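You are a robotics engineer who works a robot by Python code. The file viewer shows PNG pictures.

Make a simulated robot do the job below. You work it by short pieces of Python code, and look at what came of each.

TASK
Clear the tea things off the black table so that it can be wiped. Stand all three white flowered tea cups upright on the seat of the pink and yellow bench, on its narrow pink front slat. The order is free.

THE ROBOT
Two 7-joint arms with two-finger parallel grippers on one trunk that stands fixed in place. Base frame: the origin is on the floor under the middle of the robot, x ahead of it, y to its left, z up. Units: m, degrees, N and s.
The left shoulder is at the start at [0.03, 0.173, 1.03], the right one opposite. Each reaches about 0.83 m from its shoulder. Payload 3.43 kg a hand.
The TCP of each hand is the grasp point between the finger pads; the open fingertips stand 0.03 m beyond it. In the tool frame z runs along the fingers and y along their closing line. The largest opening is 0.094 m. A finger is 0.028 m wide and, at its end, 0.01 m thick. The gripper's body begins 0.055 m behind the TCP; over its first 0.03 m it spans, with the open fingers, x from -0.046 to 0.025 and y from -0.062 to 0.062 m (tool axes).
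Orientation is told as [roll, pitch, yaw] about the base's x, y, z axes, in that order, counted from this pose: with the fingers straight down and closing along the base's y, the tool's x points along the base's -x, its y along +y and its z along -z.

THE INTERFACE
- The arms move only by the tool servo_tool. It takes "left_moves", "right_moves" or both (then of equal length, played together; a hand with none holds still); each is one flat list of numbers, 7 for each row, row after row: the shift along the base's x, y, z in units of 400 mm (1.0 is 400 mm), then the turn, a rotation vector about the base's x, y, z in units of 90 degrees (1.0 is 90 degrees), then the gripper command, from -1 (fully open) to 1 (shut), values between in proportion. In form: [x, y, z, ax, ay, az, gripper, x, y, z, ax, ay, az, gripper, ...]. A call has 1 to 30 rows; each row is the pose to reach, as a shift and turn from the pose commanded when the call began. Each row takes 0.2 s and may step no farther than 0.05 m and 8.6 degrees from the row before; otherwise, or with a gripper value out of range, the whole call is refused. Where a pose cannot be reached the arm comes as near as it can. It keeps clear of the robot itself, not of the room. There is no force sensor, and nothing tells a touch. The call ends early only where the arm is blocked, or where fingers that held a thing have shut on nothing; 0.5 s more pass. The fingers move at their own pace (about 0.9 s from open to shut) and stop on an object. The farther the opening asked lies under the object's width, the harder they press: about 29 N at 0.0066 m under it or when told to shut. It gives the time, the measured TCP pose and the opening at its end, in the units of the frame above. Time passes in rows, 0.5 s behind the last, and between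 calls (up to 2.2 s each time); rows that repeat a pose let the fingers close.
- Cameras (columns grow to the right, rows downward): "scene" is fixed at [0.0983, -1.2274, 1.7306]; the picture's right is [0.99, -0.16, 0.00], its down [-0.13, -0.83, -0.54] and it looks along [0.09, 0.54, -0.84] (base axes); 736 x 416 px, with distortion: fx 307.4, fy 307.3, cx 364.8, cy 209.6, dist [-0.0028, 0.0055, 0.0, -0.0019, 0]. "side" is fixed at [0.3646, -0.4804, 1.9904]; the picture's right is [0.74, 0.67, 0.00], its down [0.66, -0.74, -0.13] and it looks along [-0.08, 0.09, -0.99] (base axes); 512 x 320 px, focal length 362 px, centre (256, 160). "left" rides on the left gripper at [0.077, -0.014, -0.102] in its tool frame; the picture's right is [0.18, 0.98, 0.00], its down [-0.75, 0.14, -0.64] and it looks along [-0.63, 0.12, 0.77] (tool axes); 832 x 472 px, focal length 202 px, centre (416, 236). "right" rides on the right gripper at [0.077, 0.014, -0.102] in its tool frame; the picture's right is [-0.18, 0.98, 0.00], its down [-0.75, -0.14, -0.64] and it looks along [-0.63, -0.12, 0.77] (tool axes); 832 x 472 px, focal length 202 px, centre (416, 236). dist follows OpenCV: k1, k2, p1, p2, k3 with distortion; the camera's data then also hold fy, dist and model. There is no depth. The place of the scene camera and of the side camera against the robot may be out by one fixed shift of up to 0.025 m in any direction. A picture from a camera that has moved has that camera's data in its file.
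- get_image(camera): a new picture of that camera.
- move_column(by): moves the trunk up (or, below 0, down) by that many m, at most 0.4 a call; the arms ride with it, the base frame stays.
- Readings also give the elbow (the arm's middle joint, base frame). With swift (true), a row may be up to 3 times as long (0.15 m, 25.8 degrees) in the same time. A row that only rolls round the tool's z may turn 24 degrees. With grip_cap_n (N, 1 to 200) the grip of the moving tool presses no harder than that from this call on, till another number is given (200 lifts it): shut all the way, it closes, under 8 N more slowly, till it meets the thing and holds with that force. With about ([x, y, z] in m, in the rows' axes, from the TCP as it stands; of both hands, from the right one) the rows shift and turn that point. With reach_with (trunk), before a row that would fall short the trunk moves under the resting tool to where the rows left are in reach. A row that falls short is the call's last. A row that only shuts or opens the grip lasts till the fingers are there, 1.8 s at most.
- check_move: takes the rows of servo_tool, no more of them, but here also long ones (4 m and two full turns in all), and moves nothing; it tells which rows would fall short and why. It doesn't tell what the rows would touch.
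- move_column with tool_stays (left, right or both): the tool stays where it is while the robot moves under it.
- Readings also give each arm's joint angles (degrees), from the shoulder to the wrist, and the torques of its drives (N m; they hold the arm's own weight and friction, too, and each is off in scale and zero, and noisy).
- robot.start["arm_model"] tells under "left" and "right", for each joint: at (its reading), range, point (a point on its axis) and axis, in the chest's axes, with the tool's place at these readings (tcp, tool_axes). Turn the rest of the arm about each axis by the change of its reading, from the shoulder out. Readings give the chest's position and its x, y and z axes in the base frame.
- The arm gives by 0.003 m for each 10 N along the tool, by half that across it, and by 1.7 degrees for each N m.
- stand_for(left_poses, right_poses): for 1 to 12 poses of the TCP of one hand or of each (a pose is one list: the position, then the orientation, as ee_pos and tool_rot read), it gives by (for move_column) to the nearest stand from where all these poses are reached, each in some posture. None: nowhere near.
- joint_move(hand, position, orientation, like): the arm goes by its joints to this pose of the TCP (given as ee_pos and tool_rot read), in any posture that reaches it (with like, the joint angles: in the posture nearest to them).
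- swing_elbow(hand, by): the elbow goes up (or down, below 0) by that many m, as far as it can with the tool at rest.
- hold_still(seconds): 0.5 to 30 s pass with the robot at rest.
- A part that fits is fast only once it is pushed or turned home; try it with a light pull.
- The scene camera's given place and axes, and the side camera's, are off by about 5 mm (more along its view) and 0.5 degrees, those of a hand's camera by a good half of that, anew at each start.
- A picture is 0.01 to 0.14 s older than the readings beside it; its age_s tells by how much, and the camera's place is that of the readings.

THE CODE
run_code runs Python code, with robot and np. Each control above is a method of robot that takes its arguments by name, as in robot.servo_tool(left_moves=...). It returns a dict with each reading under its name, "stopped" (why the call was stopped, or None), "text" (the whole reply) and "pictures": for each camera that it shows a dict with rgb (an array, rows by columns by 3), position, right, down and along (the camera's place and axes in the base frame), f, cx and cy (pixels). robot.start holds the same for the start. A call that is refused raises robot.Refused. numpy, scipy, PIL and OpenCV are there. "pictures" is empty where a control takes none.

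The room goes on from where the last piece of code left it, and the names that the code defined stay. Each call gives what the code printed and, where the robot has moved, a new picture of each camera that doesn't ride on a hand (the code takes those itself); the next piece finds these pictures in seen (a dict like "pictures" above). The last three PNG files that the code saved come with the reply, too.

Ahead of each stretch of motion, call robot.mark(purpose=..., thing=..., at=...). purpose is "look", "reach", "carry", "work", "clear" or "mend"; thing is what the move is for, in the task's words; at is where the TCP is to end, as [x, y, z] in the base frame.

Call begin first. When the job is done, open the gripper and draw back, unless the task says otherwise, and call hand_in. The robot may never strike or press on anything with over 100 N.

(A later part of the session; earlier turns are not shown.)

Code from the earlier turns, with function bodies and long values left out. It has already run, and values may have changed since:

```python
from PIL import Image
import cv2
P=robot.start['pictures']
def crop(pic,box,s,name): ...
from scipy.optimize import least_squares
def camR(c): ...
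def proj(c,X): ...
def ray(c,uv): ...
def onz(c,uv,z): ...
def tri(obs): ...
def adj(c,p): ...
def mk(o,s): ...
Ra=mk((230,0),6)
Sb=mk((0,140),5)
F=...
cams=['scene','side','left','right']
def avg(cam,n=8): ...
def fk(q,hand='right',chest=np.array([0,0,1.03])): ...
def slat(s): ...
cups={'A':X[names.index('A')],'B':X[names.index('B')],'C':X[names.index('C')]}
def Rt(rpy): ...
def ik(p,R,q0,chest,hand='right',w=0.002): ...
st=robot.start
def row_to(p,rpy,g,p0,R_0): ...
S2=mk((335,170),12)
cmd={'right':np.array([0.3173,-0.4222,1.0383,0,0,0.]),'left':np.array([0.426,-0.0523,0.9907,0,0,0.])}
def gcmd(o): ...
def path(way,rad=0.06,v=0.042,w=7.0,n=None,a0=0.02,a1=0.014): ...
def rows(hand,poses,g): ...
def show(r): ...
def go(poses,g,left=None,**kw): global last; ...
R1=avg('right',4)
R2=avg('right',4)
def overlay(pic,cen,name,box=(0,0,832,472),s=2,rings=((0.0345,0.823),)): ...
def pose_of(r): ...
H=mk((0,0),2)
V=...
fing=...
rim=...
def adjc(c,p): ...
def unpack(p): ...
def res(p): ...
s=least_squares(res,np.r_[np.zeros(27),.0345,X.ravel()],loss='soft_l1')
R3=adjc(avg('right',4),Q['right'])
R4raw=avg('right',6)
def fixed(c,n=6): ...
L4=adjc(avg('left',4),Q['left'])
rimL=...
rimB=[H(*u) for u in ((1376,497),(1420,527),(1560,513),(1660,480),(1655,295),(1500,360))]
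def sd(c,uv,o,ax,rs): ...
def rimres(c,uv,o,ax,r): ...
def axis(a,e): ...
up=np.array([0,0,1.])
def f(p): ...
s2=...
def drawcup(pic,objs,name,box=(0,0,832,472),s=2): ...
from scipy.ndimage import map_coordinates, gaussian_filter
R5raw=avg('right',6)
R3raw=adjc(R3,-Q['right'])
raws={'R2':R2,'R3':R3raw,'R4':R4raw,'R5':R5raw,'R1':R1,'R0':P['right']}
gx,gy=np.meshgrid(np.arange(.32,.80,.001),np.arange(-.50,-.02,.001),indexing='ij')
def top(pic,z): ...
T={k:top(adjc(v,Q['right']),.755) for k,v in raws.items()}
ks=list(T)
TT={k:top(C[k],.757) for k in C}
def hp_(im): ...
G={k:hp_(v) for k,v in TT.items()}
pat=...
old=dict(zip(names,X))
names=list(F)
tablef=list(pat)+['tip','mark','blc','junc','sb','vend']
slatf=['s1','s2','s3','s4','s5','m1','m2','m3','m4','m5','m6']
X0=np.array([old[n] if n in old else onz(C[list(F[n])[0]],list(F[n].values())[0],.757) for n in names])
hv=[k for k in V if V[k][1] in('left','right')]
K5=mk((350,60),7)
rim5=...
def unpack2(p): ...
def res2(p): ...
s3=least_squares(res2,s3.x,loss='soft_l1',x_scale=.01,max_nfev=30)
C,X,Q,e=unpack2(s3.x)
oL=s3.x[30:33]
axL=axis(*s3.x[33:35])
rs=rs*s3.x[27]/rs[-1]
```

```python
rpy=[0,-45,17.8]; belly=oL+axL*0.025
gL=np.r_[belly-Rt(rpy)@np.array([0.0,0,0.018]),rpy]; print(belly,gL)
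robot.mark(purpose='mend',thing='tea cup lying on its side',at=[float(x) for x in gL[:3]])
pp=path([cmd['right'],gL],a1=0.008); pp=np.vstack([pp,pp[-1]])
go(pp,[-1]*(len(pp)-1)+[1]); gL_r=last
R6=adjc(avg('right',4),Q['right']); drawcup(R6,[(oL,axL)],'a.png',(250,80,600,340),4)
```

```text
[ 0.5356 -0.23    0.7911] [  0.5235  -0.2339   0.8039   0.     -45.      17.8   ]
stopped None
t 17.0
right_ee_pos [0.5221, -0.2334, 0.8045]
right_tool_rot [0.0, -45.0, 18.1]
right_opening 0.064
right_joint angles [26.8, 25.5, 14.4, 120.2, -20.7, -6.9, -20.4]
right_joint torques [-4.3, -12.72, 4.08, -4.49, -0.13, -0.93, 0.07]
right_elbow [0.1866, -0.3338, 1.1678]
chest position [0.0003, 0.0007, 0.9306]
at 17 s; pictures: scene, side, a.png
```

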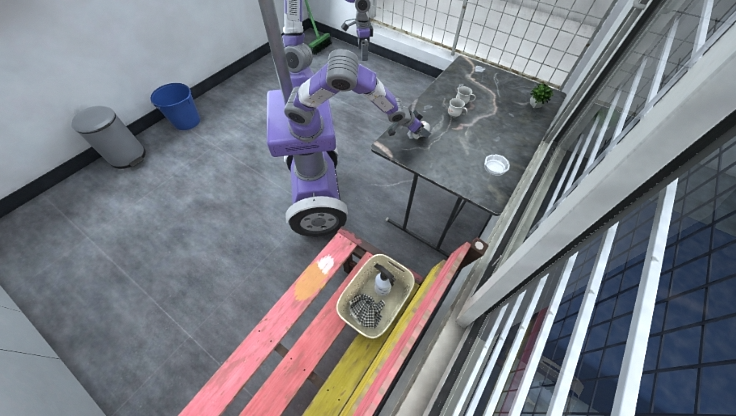

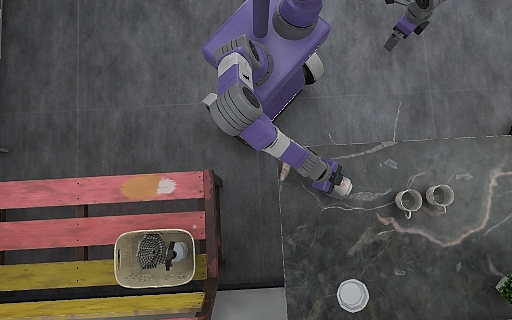

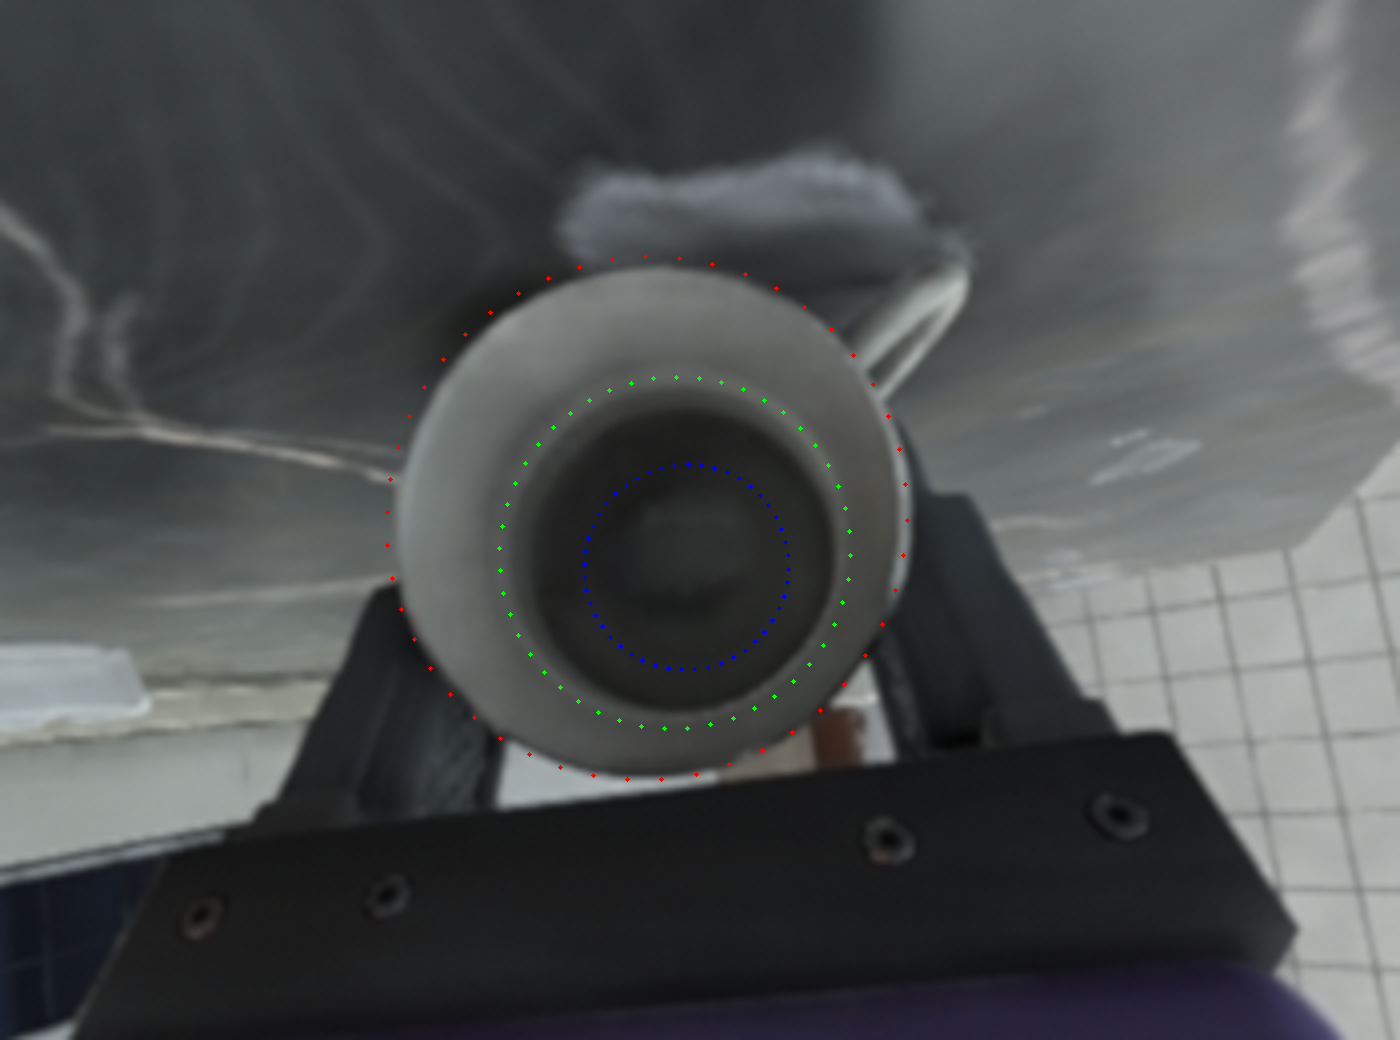

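```python
offA=np.array([0,0,0.018])
def viaB(way,off,**k):
    pp=path(way,**k); return np.array([np.r_[p[:3]-Rt(p[3:])@off,p[3:]] for p in pp])
b0=np.r_[belly,gL[3:]]; b1=b0+[-.002,0,.022,0,0,0]; b2=np.array([.515,-.24,.82,0,-25,20])
pp=viaB([b0,b1,b2],offA,rad=.012,a0=.008)
t=robot.check_move(right_moves=rows('right',pp,1))['text']; print(len(pp),t)
robot.mark(purpose='mend',thing='turn the fallen tea cup upright',at=[float(x) for x in pp[-1][:3]])
go(pp,1)
R7=adjc(avg('right',4),Q['right'])
def held(r0,r1,o,ax):
    p0,Ra_=pose_of(r0);p1,Rb_=pose_of(r1); return p1+Rb_@Ra_.T@(o-p0),Rb_@Ra_.T@ax
drawcup(R7,[held(gL_r,last,oL,axL)],'a.png',(250,80,600,340),4)
```

```text
8 every row is in reach
stopped None
t 19.1
right_ee_pos [0.5084, -0.2427, 0.8361]
right_tool_rot [-0.3, -24.9, 20.0]
right_opening 0.064
right_joint angles [14.7, 21.8, 7.3, 109.0, -22.4, 25.9, -14.3]
right_joint torques [-4.41, -13.46, 4.08, -5.76, 0.02, -0.67, 0.01]
right_elbow [0.1774, -0.304, 1.1884]
chest position [0.0003, 0.0006, 0.9306]
at 19 s; pictures: scene, side, a.png
```

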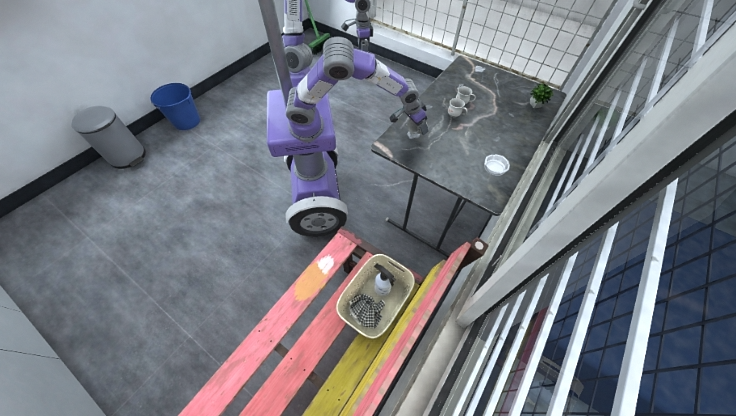

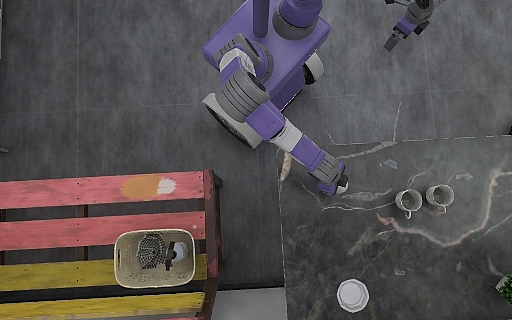

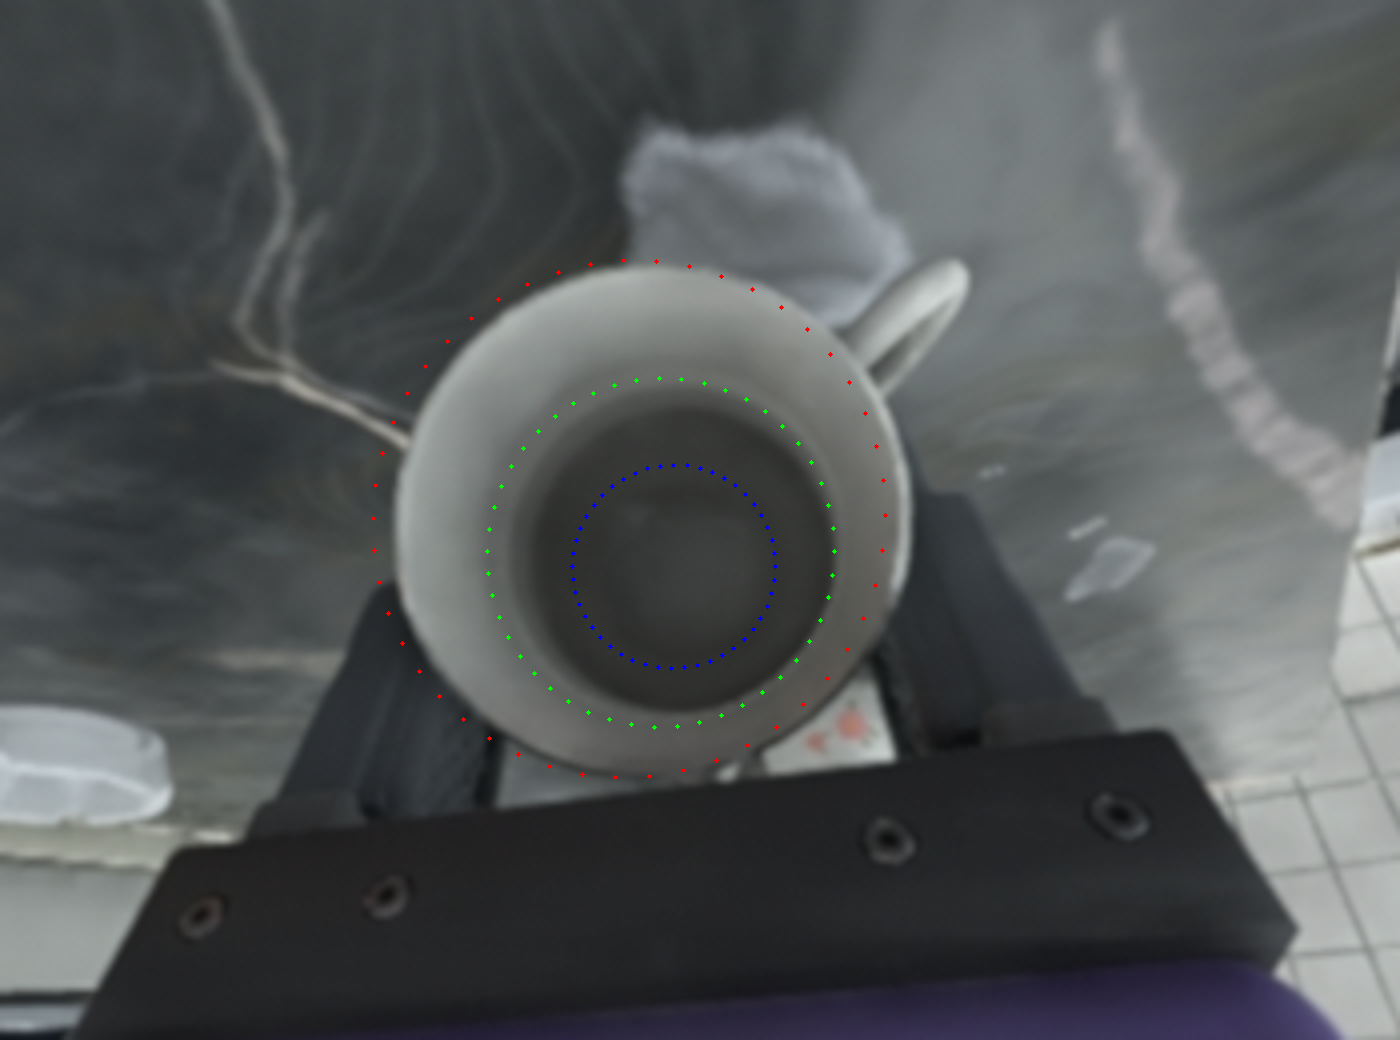

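```python
E={n:onz(C['side'],uv,.4665) for n,uv in dict(fr0=Sb(1016,154),bk0=Sb(1020,290),fr1=Sb(0,210),bk1=Sb(0,345)).items()}
S0=((E['fr0']+E['bk0'])/2)[:2]; SD=((E['fr1']+E['bk1'])/2)[:2]-S0; SD/=np.linalg.norm(SD); print(S0,SD)
bA=np.array([*slat(.085),.4665+.025,0,41.7,30])
pp=viaB([b2,[.42,-.32,.825,0,22,26],[.28,-.47,.82,0,41.7,30],bA+[0,0,.16,0,0,0],bA+[0,0,.035,0,0,0]],offA,rad=[.08,.10,.08],v=.038,w=6.5,a0=.012,a1=.01)
fin=np.r_[bA[:3]-Rt(bA[3:])@offA,bA[3:]]
t=robot.check_move(right_moves=rows('right',np.vstack([pp,fin]),1))['text']; print(len(pp),t)
if t.startswith('every'):
    robot.mark(purpose='carry',thing='first tea cup to the pink front slat',at=[float(x) for x in fin[:3]])
    go(pp,1)
    R8raw=avg('right',4);R8=adjc(R8raw,Q['right']); drawcup(R8,[held(gL_r,last,oL,axL)],'a.png',(250,80,600,340),4); crop(R8,(0,0,832,472),2,'b.png')
```

```text
[ 0.1439 -0.5455] [-0.7056 -0.7086]
27 every row is in reach
stopped None
t 25.0
right_ee_pos [0.0946, -0.5996, 0.539]
right_tool_rot [0.1, 41.8, 29.9]
right_opening 0.064
right_joint angles [48.8, 59.9, -24.1, 96.1, -72.3, 33.2, -16.9]
right_joint torques [-3.18, -16.39, -1.79, -2.11, -0.25, 0.88, 0.05]
right_elbow [0.2118, -0.4367, 0.9762]
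chest position [0.0003, 0.0007, 0.9304]
at 25 s; pictures: scene, side, a.png, b.png
```

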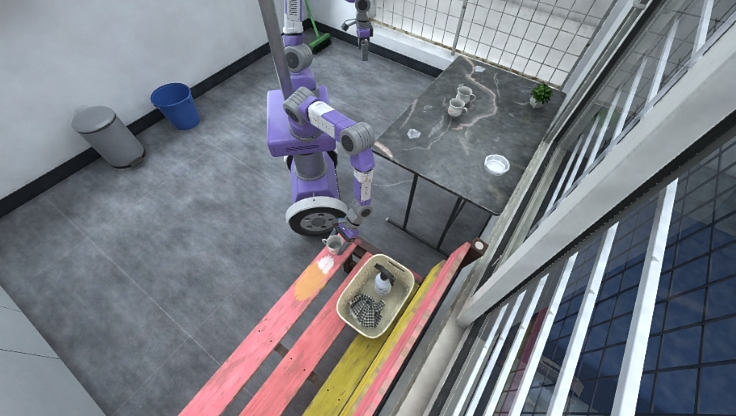

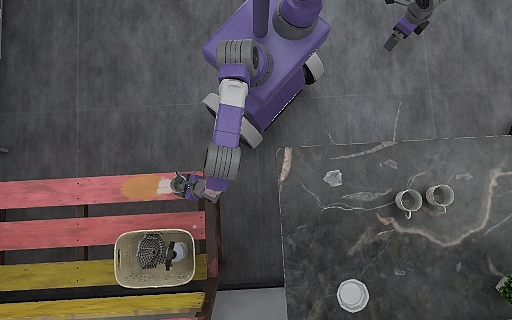

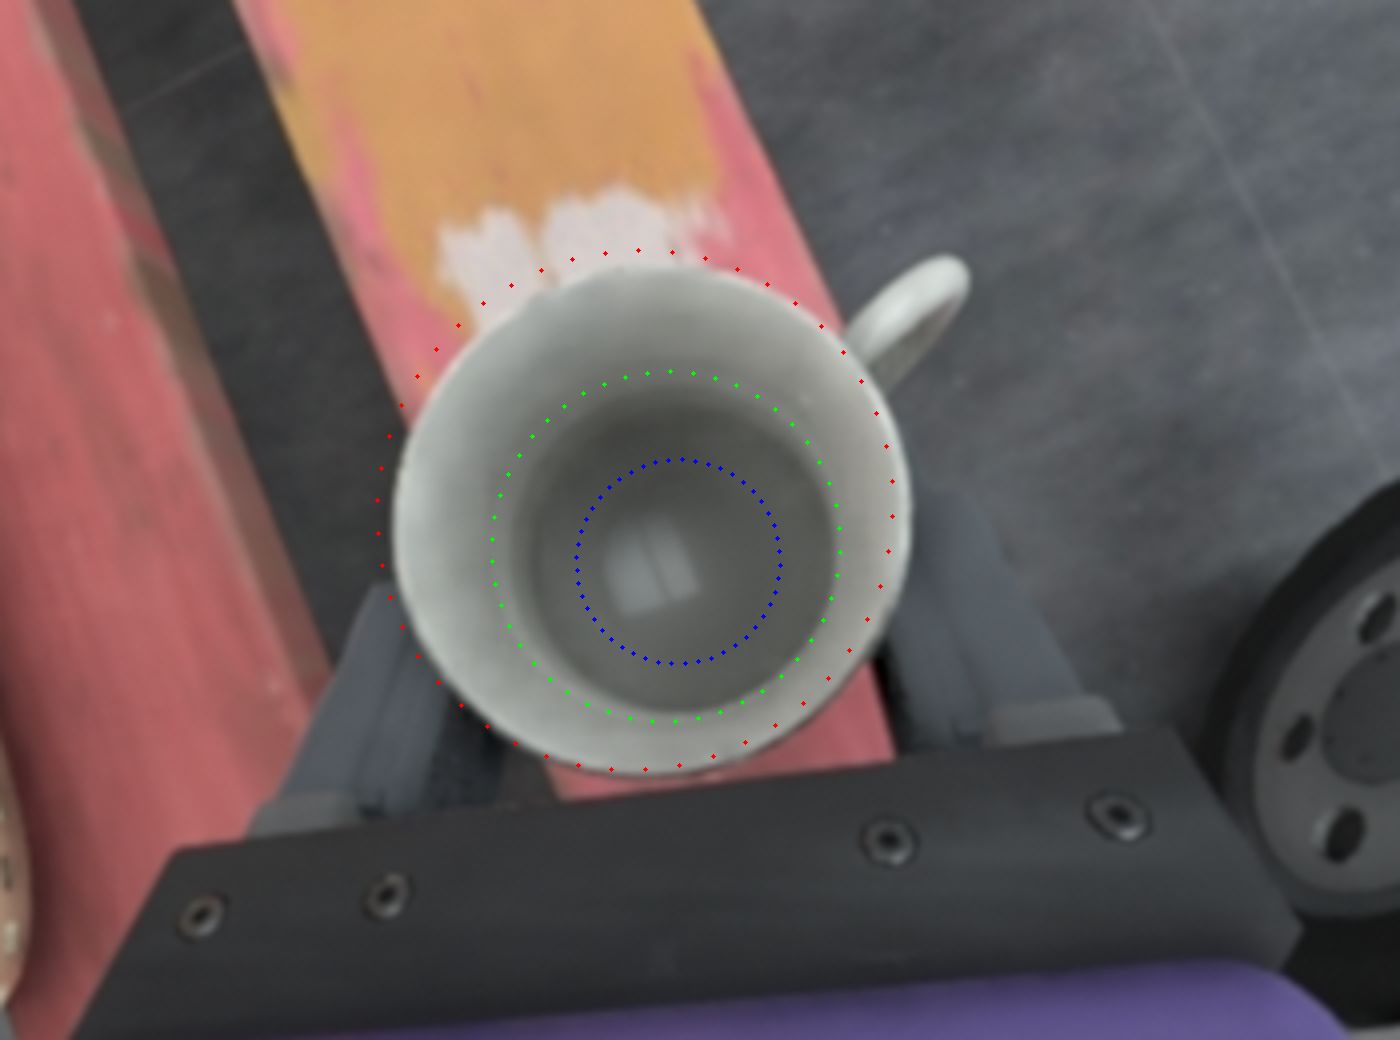

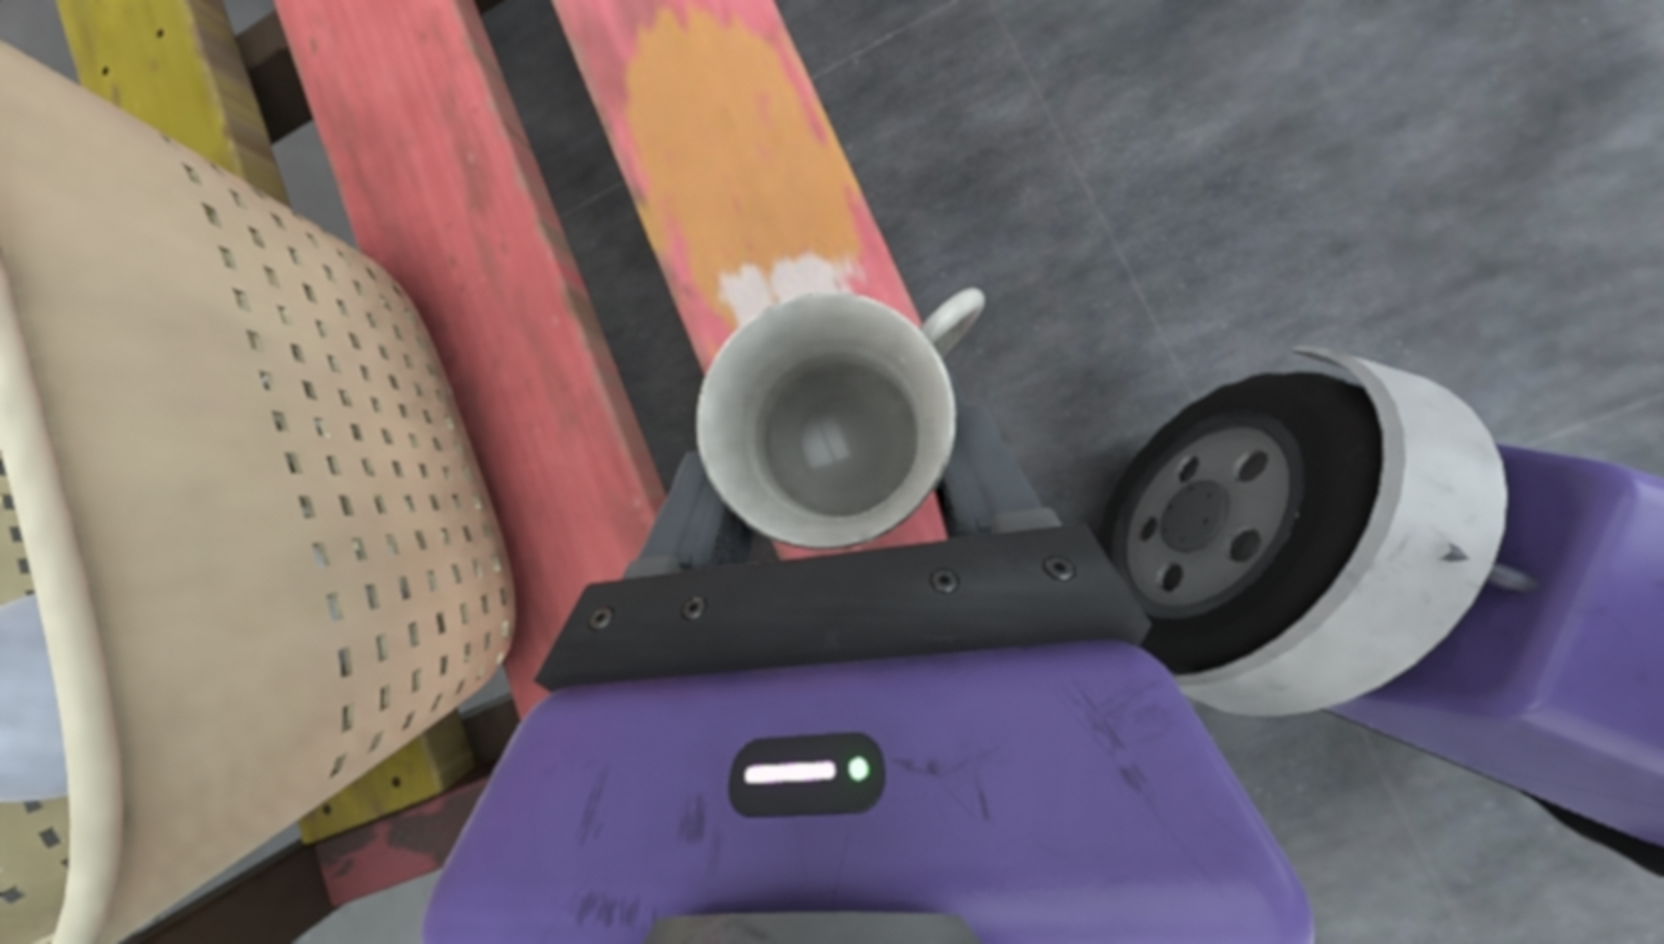

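```python
V['R8']=(R8raw,'right'); hv.append('R8')
F['m5']['R8']=H(160,33);F['m6']['R8']=H(105,71);F['s5']['R8']=H(396,782); F['s5'].pop('R1')
F['s6']={'R8':H(326,809),'side':Sb(1015,666),'right':Ra(448,950)}
rim['B']=rim['B'][:4]+[('R3',rimB[0]),('R3',rimB[1])]
hx,hy=np.meshgrid(np.arange(-.2,.25,.001),np.arange(-.9,-.45,.001),indexing='ij')
def topb(pic,z):
    u=proj(pic,np.c_[hx.ravel(),hy.ravel(),np.full(hx.size,z)]).astype(np.float32)-.5
    return cv2.remap(pic['rgb'],u[:,0].reshape(hx.shape),u[:,1].reshape(hx.shape),cv2.INTER_CUBIC)
x0=np.r_[s3.x[:35+6*(len(hv)-1)],np.zeros(6),X.ravel(),onz(C['side'],F['s6']['side'],.466)]; names.append('s6'); slatf.append('s6')
s3=least_squares(res2,x0,loss='soft_l1',x_scale=.01,max_nfev=30)
C,X,Q,e=unpack2(s3.x); print(Q,s3.x[27:33],np.degrees(s3.x[33:35]),np.sqrt(np.mean(s3.fun**2)),np.abs(s3.fun).max(),e[-1])
zt,zs=s3.x[28:30]
for n in 'ABC': cups[n]=X[names.index(n)]; print(cups[n])
SN=np.array([-SD[1],SD[0]]); K8=mk((250,80),4)
for z in (zs,zs-.005):
    print([np.round((onz(C['R8'],u,z)[:2]-S0)@SN,4) for u in (K8(232,0),K8(410,425),K8(560,795),K8(694,0),K8(842,325),K8(895,755))],[np.round((onz(C['side'],u,z)[:2]-S0)@SN,4) for u in (Sb(1020,290),Sb(1016,154))])
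Image.fromarray(np.vstack([np.hstack([topb(C[k],zs) for k in ks]) for ks in (('R8','side'),('R4','scene'))])).save('a.png')
print(held(gL_r,last,oL,axL))
```

```text
{'scene': array([ 0.0006,  0.0006,  0.0017,  0.0068, -0.0098, -0.0062]), 'side': array([-0.0003,  0.0003, -0.0025,  0.0034,  0.0003, -0.0023]), 'left': array([-0.0005, -0.0009,  0.004 , -0.0023, -0.0053, -0.0057]), 'right': array([ 0.0002, -0.0037, -0.0038,  0.0047, -0.0026,  0.0002])} [ 0.0346  0.759   0.4693  0.5597 -0.2224  0.7897] [197.7134   3.3008] 0.5147760400301293 2.3182514862748156 [-0.     -0.0001 -0.0001  0.0002  0.0003  0.0001]
[ 0.5876 -0.233   0.8251]
[ 0.7226 -0.1237  0.825 ]
[ 0.7876 -0.0439  0.825 ]
[np.float64(0.0545), np.float64(0.0532), np.float64(0.0534), np.float64(-0.0581), np.float64(-0.0579), np.float64(-0.0273)] [np.float64(0.057), np.float64(-0.0566)]
[np.float64(0.0561), np.float64(0.0548), np.float64(0.055), np.float64(-0.0593), np.float64(-0.0591), np.float64(-0.0278)] [np.float64(0.0568), np.float64(-0.0571)]
(array([ 0.0842, -0.6068,  0.4994]), array([-0.0012,  0.006 ,  1.    ]))
at 25 s; pictures: a.png
```

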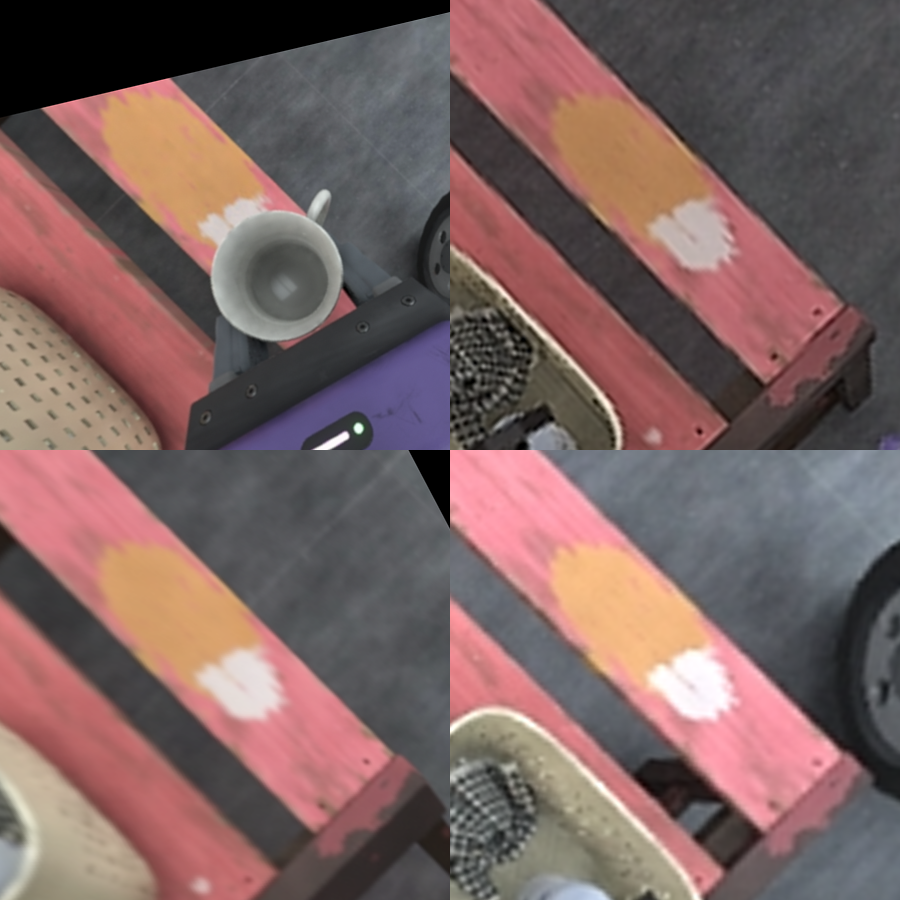

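```python
S0=S0-SN*.002
pA=cmd['right']+np.r_[-SN*.002,-.0312,0,0,0]
robot.mark(purpose='carry',thing='first tea cup to the pink front slat',at=[float(x) for x in pA[:3]])
go(path([cmd['right'],pA],a0=.012,a1=.004),1)
R9raw=avg('right',4);R9=adjc(R9raw,Q['right']); drawcup(R9,[held(gL_r,last,oL,axL)],'a.png',(250,80,600,340),4); print(held(gL_r,last,oL,axL))
crop(fixed('scene',3),(300,210,380,280),12,'b.png')
```

```text
stopped None
t 26.3
right_ee_pos [0.0929, -0.5988, 0.5099]
right_tool_rot [0.2, 41.9, 29.8]
right_opening 0.064
right_joint angles [50.7, 64.8, -22.9, 91.9, -73.3, 33.3, -15.1]
right_joint torques [-2.48, -14.45, -0.97, -2.2, -0.06, 0.51, 0.03]
right_elbow [0.2149, -0.4417, 0.949]
chest position [0.0002, 0.0009, 0.9309]
(array([ 0.0824, -0.606 ,  0.4703]), array([0.0009, 0.0058, 1.    ]))
at 26 s; pictures: scene, side, a.png, b.png
```

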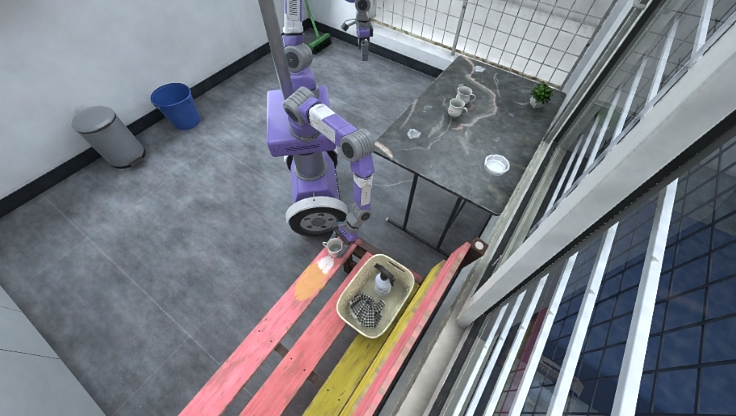

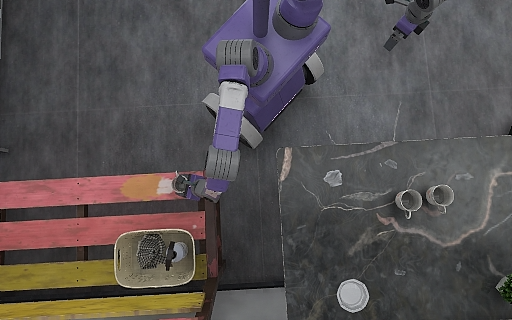

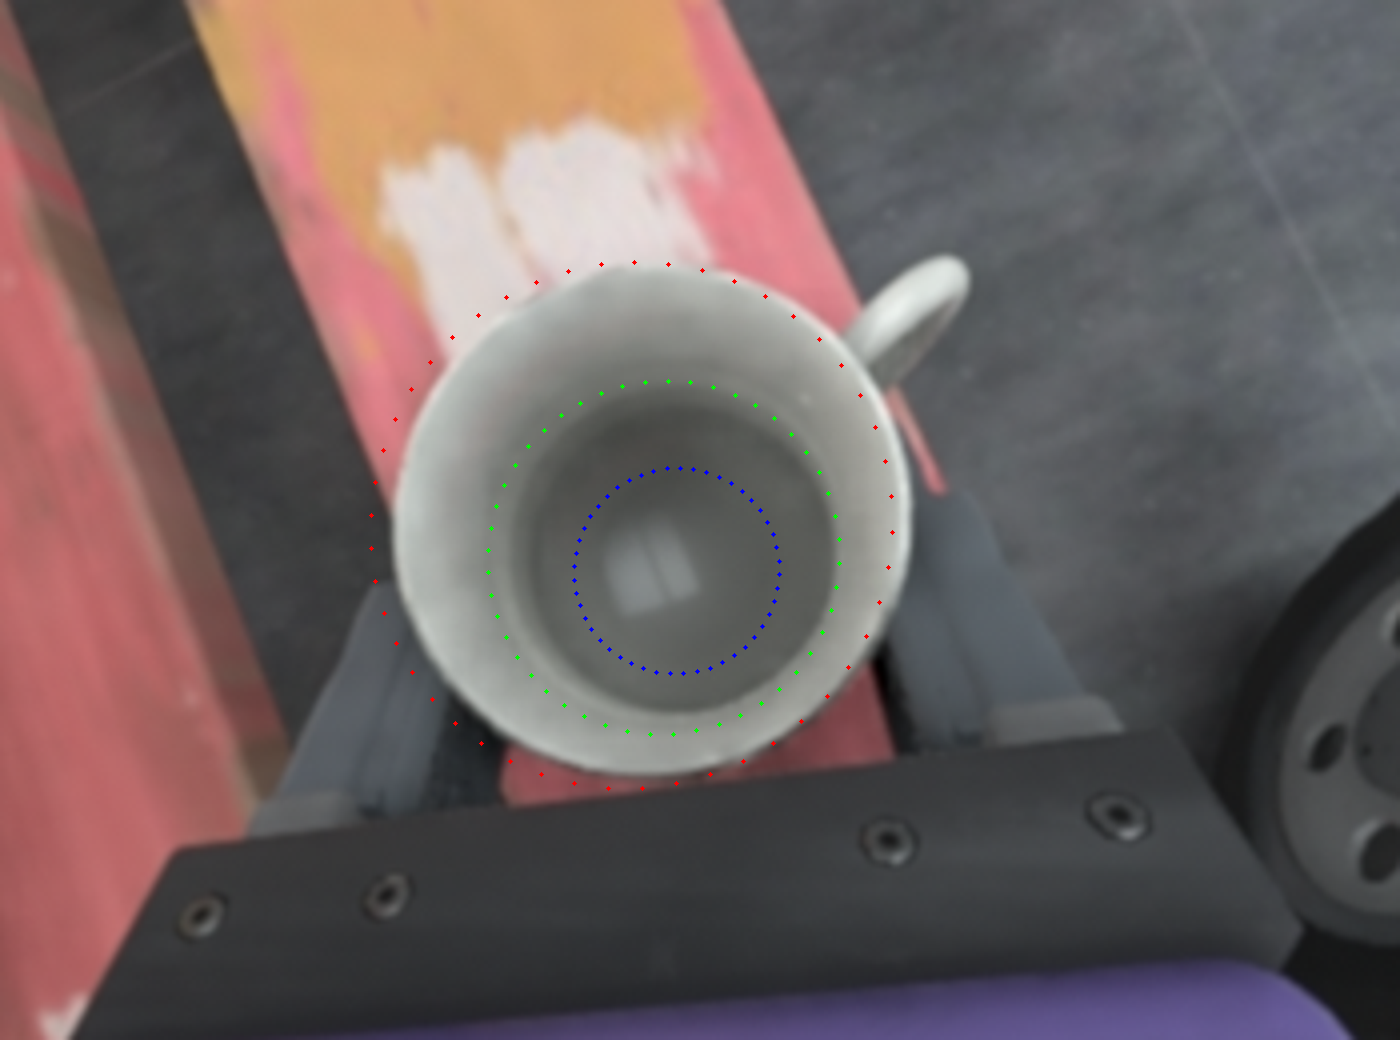

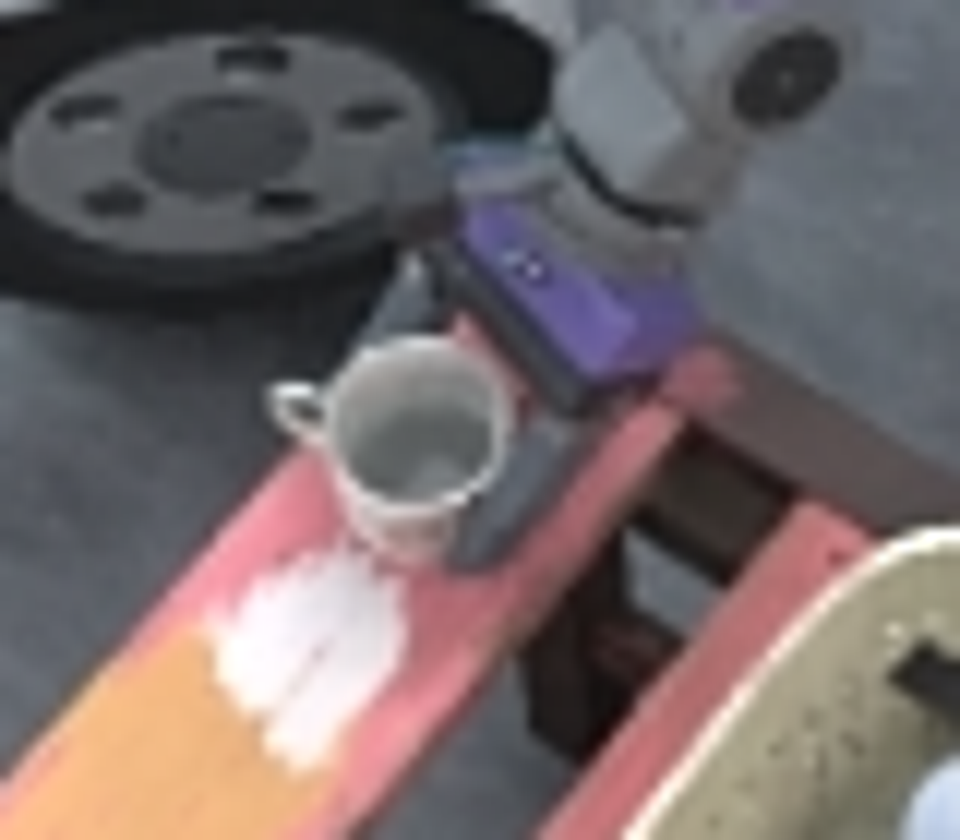

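```python
for n,u in (('B',S2(880,582)),('C',S2(1300,520))):
    d=onz(C['side'],u,.80)-cups[n]; print(n,np.degrees(np.arctan2(d[1],d[0])))
off=np.array([0,0,.016]); rpy=[0,-45,-12]
gB=np.r_[np.r_[cups['B'][:2],zt+.0275]-Rt(rpy)@off,rpy]
preB=gB+np.r_[-Rt(rpy)[:,2]*.075,0,0,0]
back=pA+np.r_[-Rt(pA[3:])[:,2]*.10,0,0,0]
full=path([pA,back,[.22,-.50,.87,0,0,10],[.52,-.16,.90,0,-40,-10],preB],rad=[.04,.12,.12])
k=int(np.argmax(full[:,2]>.8)); print(len(full),gB)
t=robot.check_move(right_moves=rows('right',np.vstack([full,gB]),-1))['text']; print(t)
if t.startswith('every'):
    robot.mark(purpose='clear',thing='first tea cup',at=[float(x) for x in back[:3]])
    go(np.vstack([pA,path([pA,back],a0=.015,a1=.03)]),-1)
    crop(avg('right',2),(0,0,832,472),2,'a.png')
```

```text
B -49.910816764798845
C -37.65101491800374
26 [  0.7115  -0.1214   0.7978   0.     -45.     -12.    ]
every row is in reach
stopped None
t 28.4
right_ee_pos [0.1506, -0.5635, 0.5834]
right_tool_rot [0.2, 41.9, 30.1]
right_opening 0.0939
right_joint angles [41.7, 53.1, -20.4, 101.8, -67.9, 40.9, -17.3]
right_joint torques [-3.28, -15.04, -0.64, -2.59, -0.18, 0.82, 0.01]
right_elbow [0.2271, -0.4134, 1.0218]
chest position [0.0003, 0.0007, 0.9308]
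at 28 s; pictures: scene, side, a.png
```

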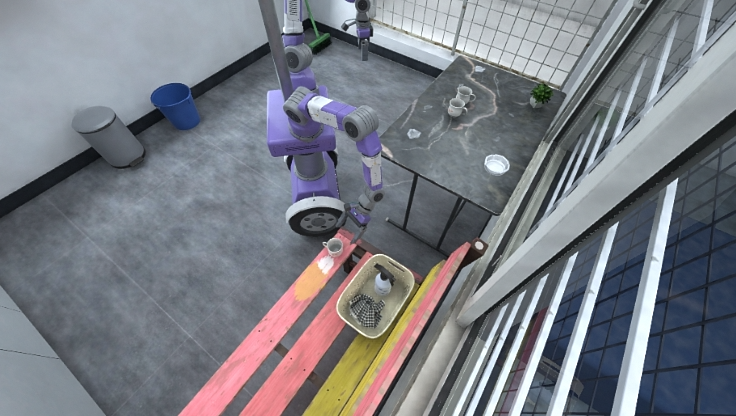

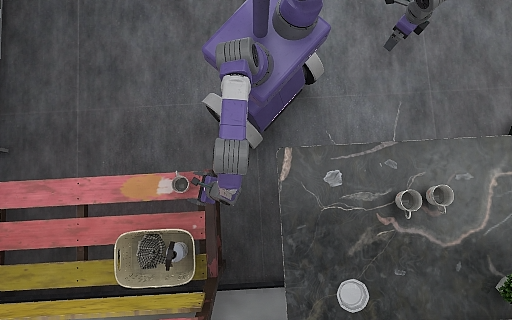

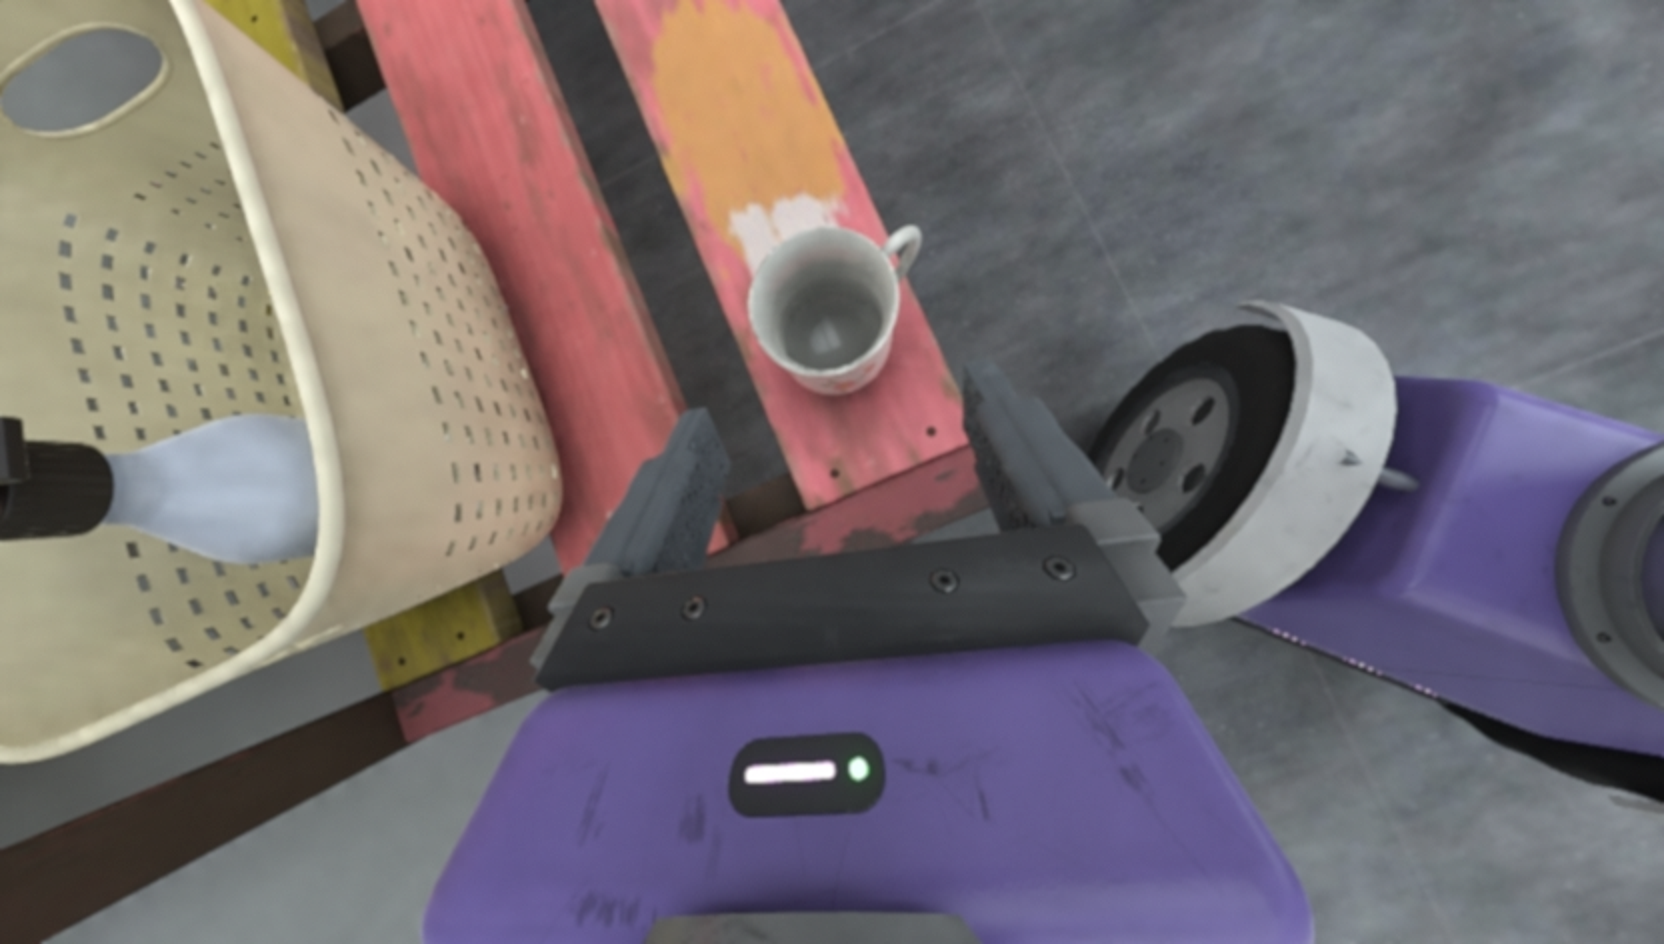

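```python
pp=path([cmd['right'],[.24,-.50,.88,0,0,10],[.53,-.16,.90,0,-40,-10],preB],rad=[.13,.12])
t=robot.check_move(right_moves=rows('right',np.vstack([pp,gB]),-1))['text']; print(len(pp),t)
if t.startswith('every'):
    robot.mark(purpose='reach',thing='second white flowered tea cup',at=[float(x) for x in gB[:3]])
    go(pp,-1)
    R10=adjc(avg('right',4),Q['right']); drawcup(R10,[(cups[n]-up*.066,up) for n in 'BC'],'a.png',(280,60,630,320),4)
```

```text
24 every row is in reach
stopped None
t 33.6
right_ee_pos [0.6597, -0.1096, 0.8505]
right_tool_rot [-0.2, -44.8, -11.8]
right_opening 0.0939
right_joint angles [-2.1, 46.7, 16.6, 86.0, -91.5, 40.4, 85.2]
right_joint torques [-5.83, -15.9, 4.19, -5.49, -0.73, -0.26, 0.1]
right_elbow [0.2869, -0.2248, 1.1215]
chest position [0.0004, 0.0008, 0.9305]
at 34 s; pictures: scene, side, a.png
```

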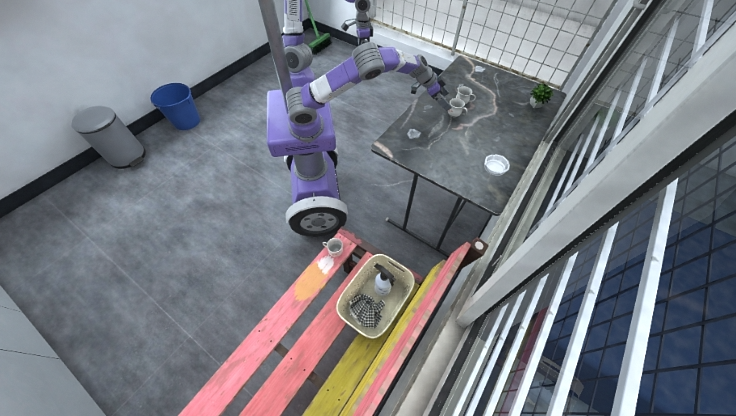

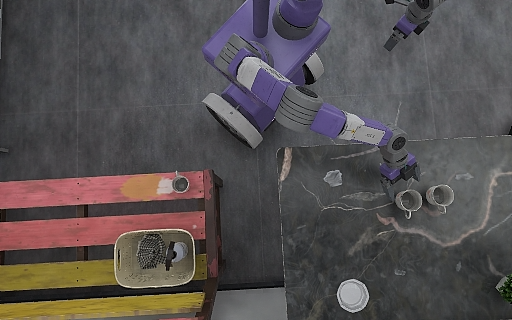

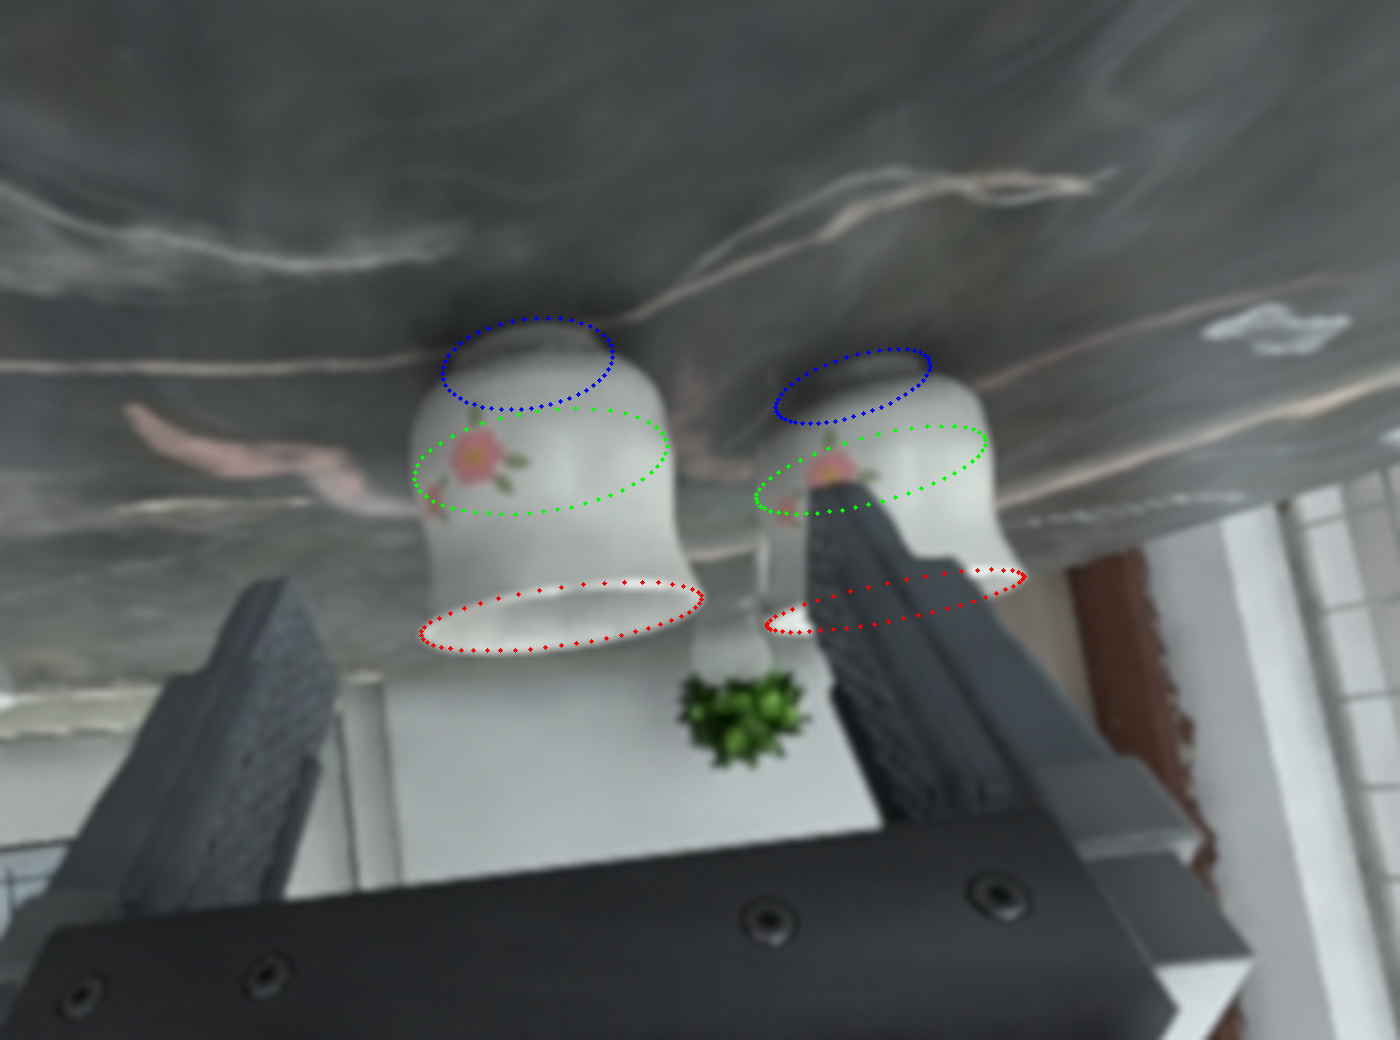

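```python
pp=path([cmd['right'],gB],a1=0.008); pp=np.vstack([pp,pp[-1]])
go(pp,[-1]*(len(pp)-1)+[1]); gB_r=last; oB=cups['B']-up*.066
R11=adjc(avg('right',1),Q['right']); drawcup(R11,[(oB,up)],'a.png',(280,60,630,320),3)
pB=np.array([*slat(.22),zt+.0275-.2900,0,-45,-65]); pB[:3]-=Rt(pB[3:])@off
if last['stopped'] is None and .061<last['right_opening']<.067:
    robot.mark(purpose='carry',thing='second tea cup to the pink front slat',at=[float(x) for x in pB[:3]])
    go(path([gB,gB+[-.006,-.004,.025,0,0,0]],a0=.008,a1=.02),1)
    R12=adjc(avg('right',1),Q['right']); drawcup(R12,[held(gB_r,last,oB,up)],'b.png',(280,60,630,320),3)
```

```text
stopped None
t 36.5
right_ee_pos [0.7125, -0.1227, 0.7985]
right_tool_rot [-0.2, -44.8, -11.8]
right_opening 0.0636
right_joint angles [0.7, 58.9, 16.6, 70.6, -91.3, 37.6, 78.4]
right_joint torques [-6.81, -18.14, 4.35, -5.67, -0.61, -0.26, 0.06]
right_elbow [0.321, -0.2142, 1.0605]
chest position [0.0003, -0.0004, 0.9283]
stopped None
t 37.5
right_ee_pos [0.7062, -0.1265, 0.8226]
right_tool_rot [-0.1, -44.8, -11.7]
right_opening 0.0636
right_joint angles [0.7, 55.3, 17.5, 72.9, -89.1, 38.7, 76.5]
right_joint torques [-6.96, -18.26, 4.66, -6.12, -0.71, -0.29, 0.07]
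right_elbow [0.3149, -0.2202, 1.0813]
chest position [0.0003, -0.0004, 0.9283]
at 38 s; pictures: scene, side, a.png, b.png
```

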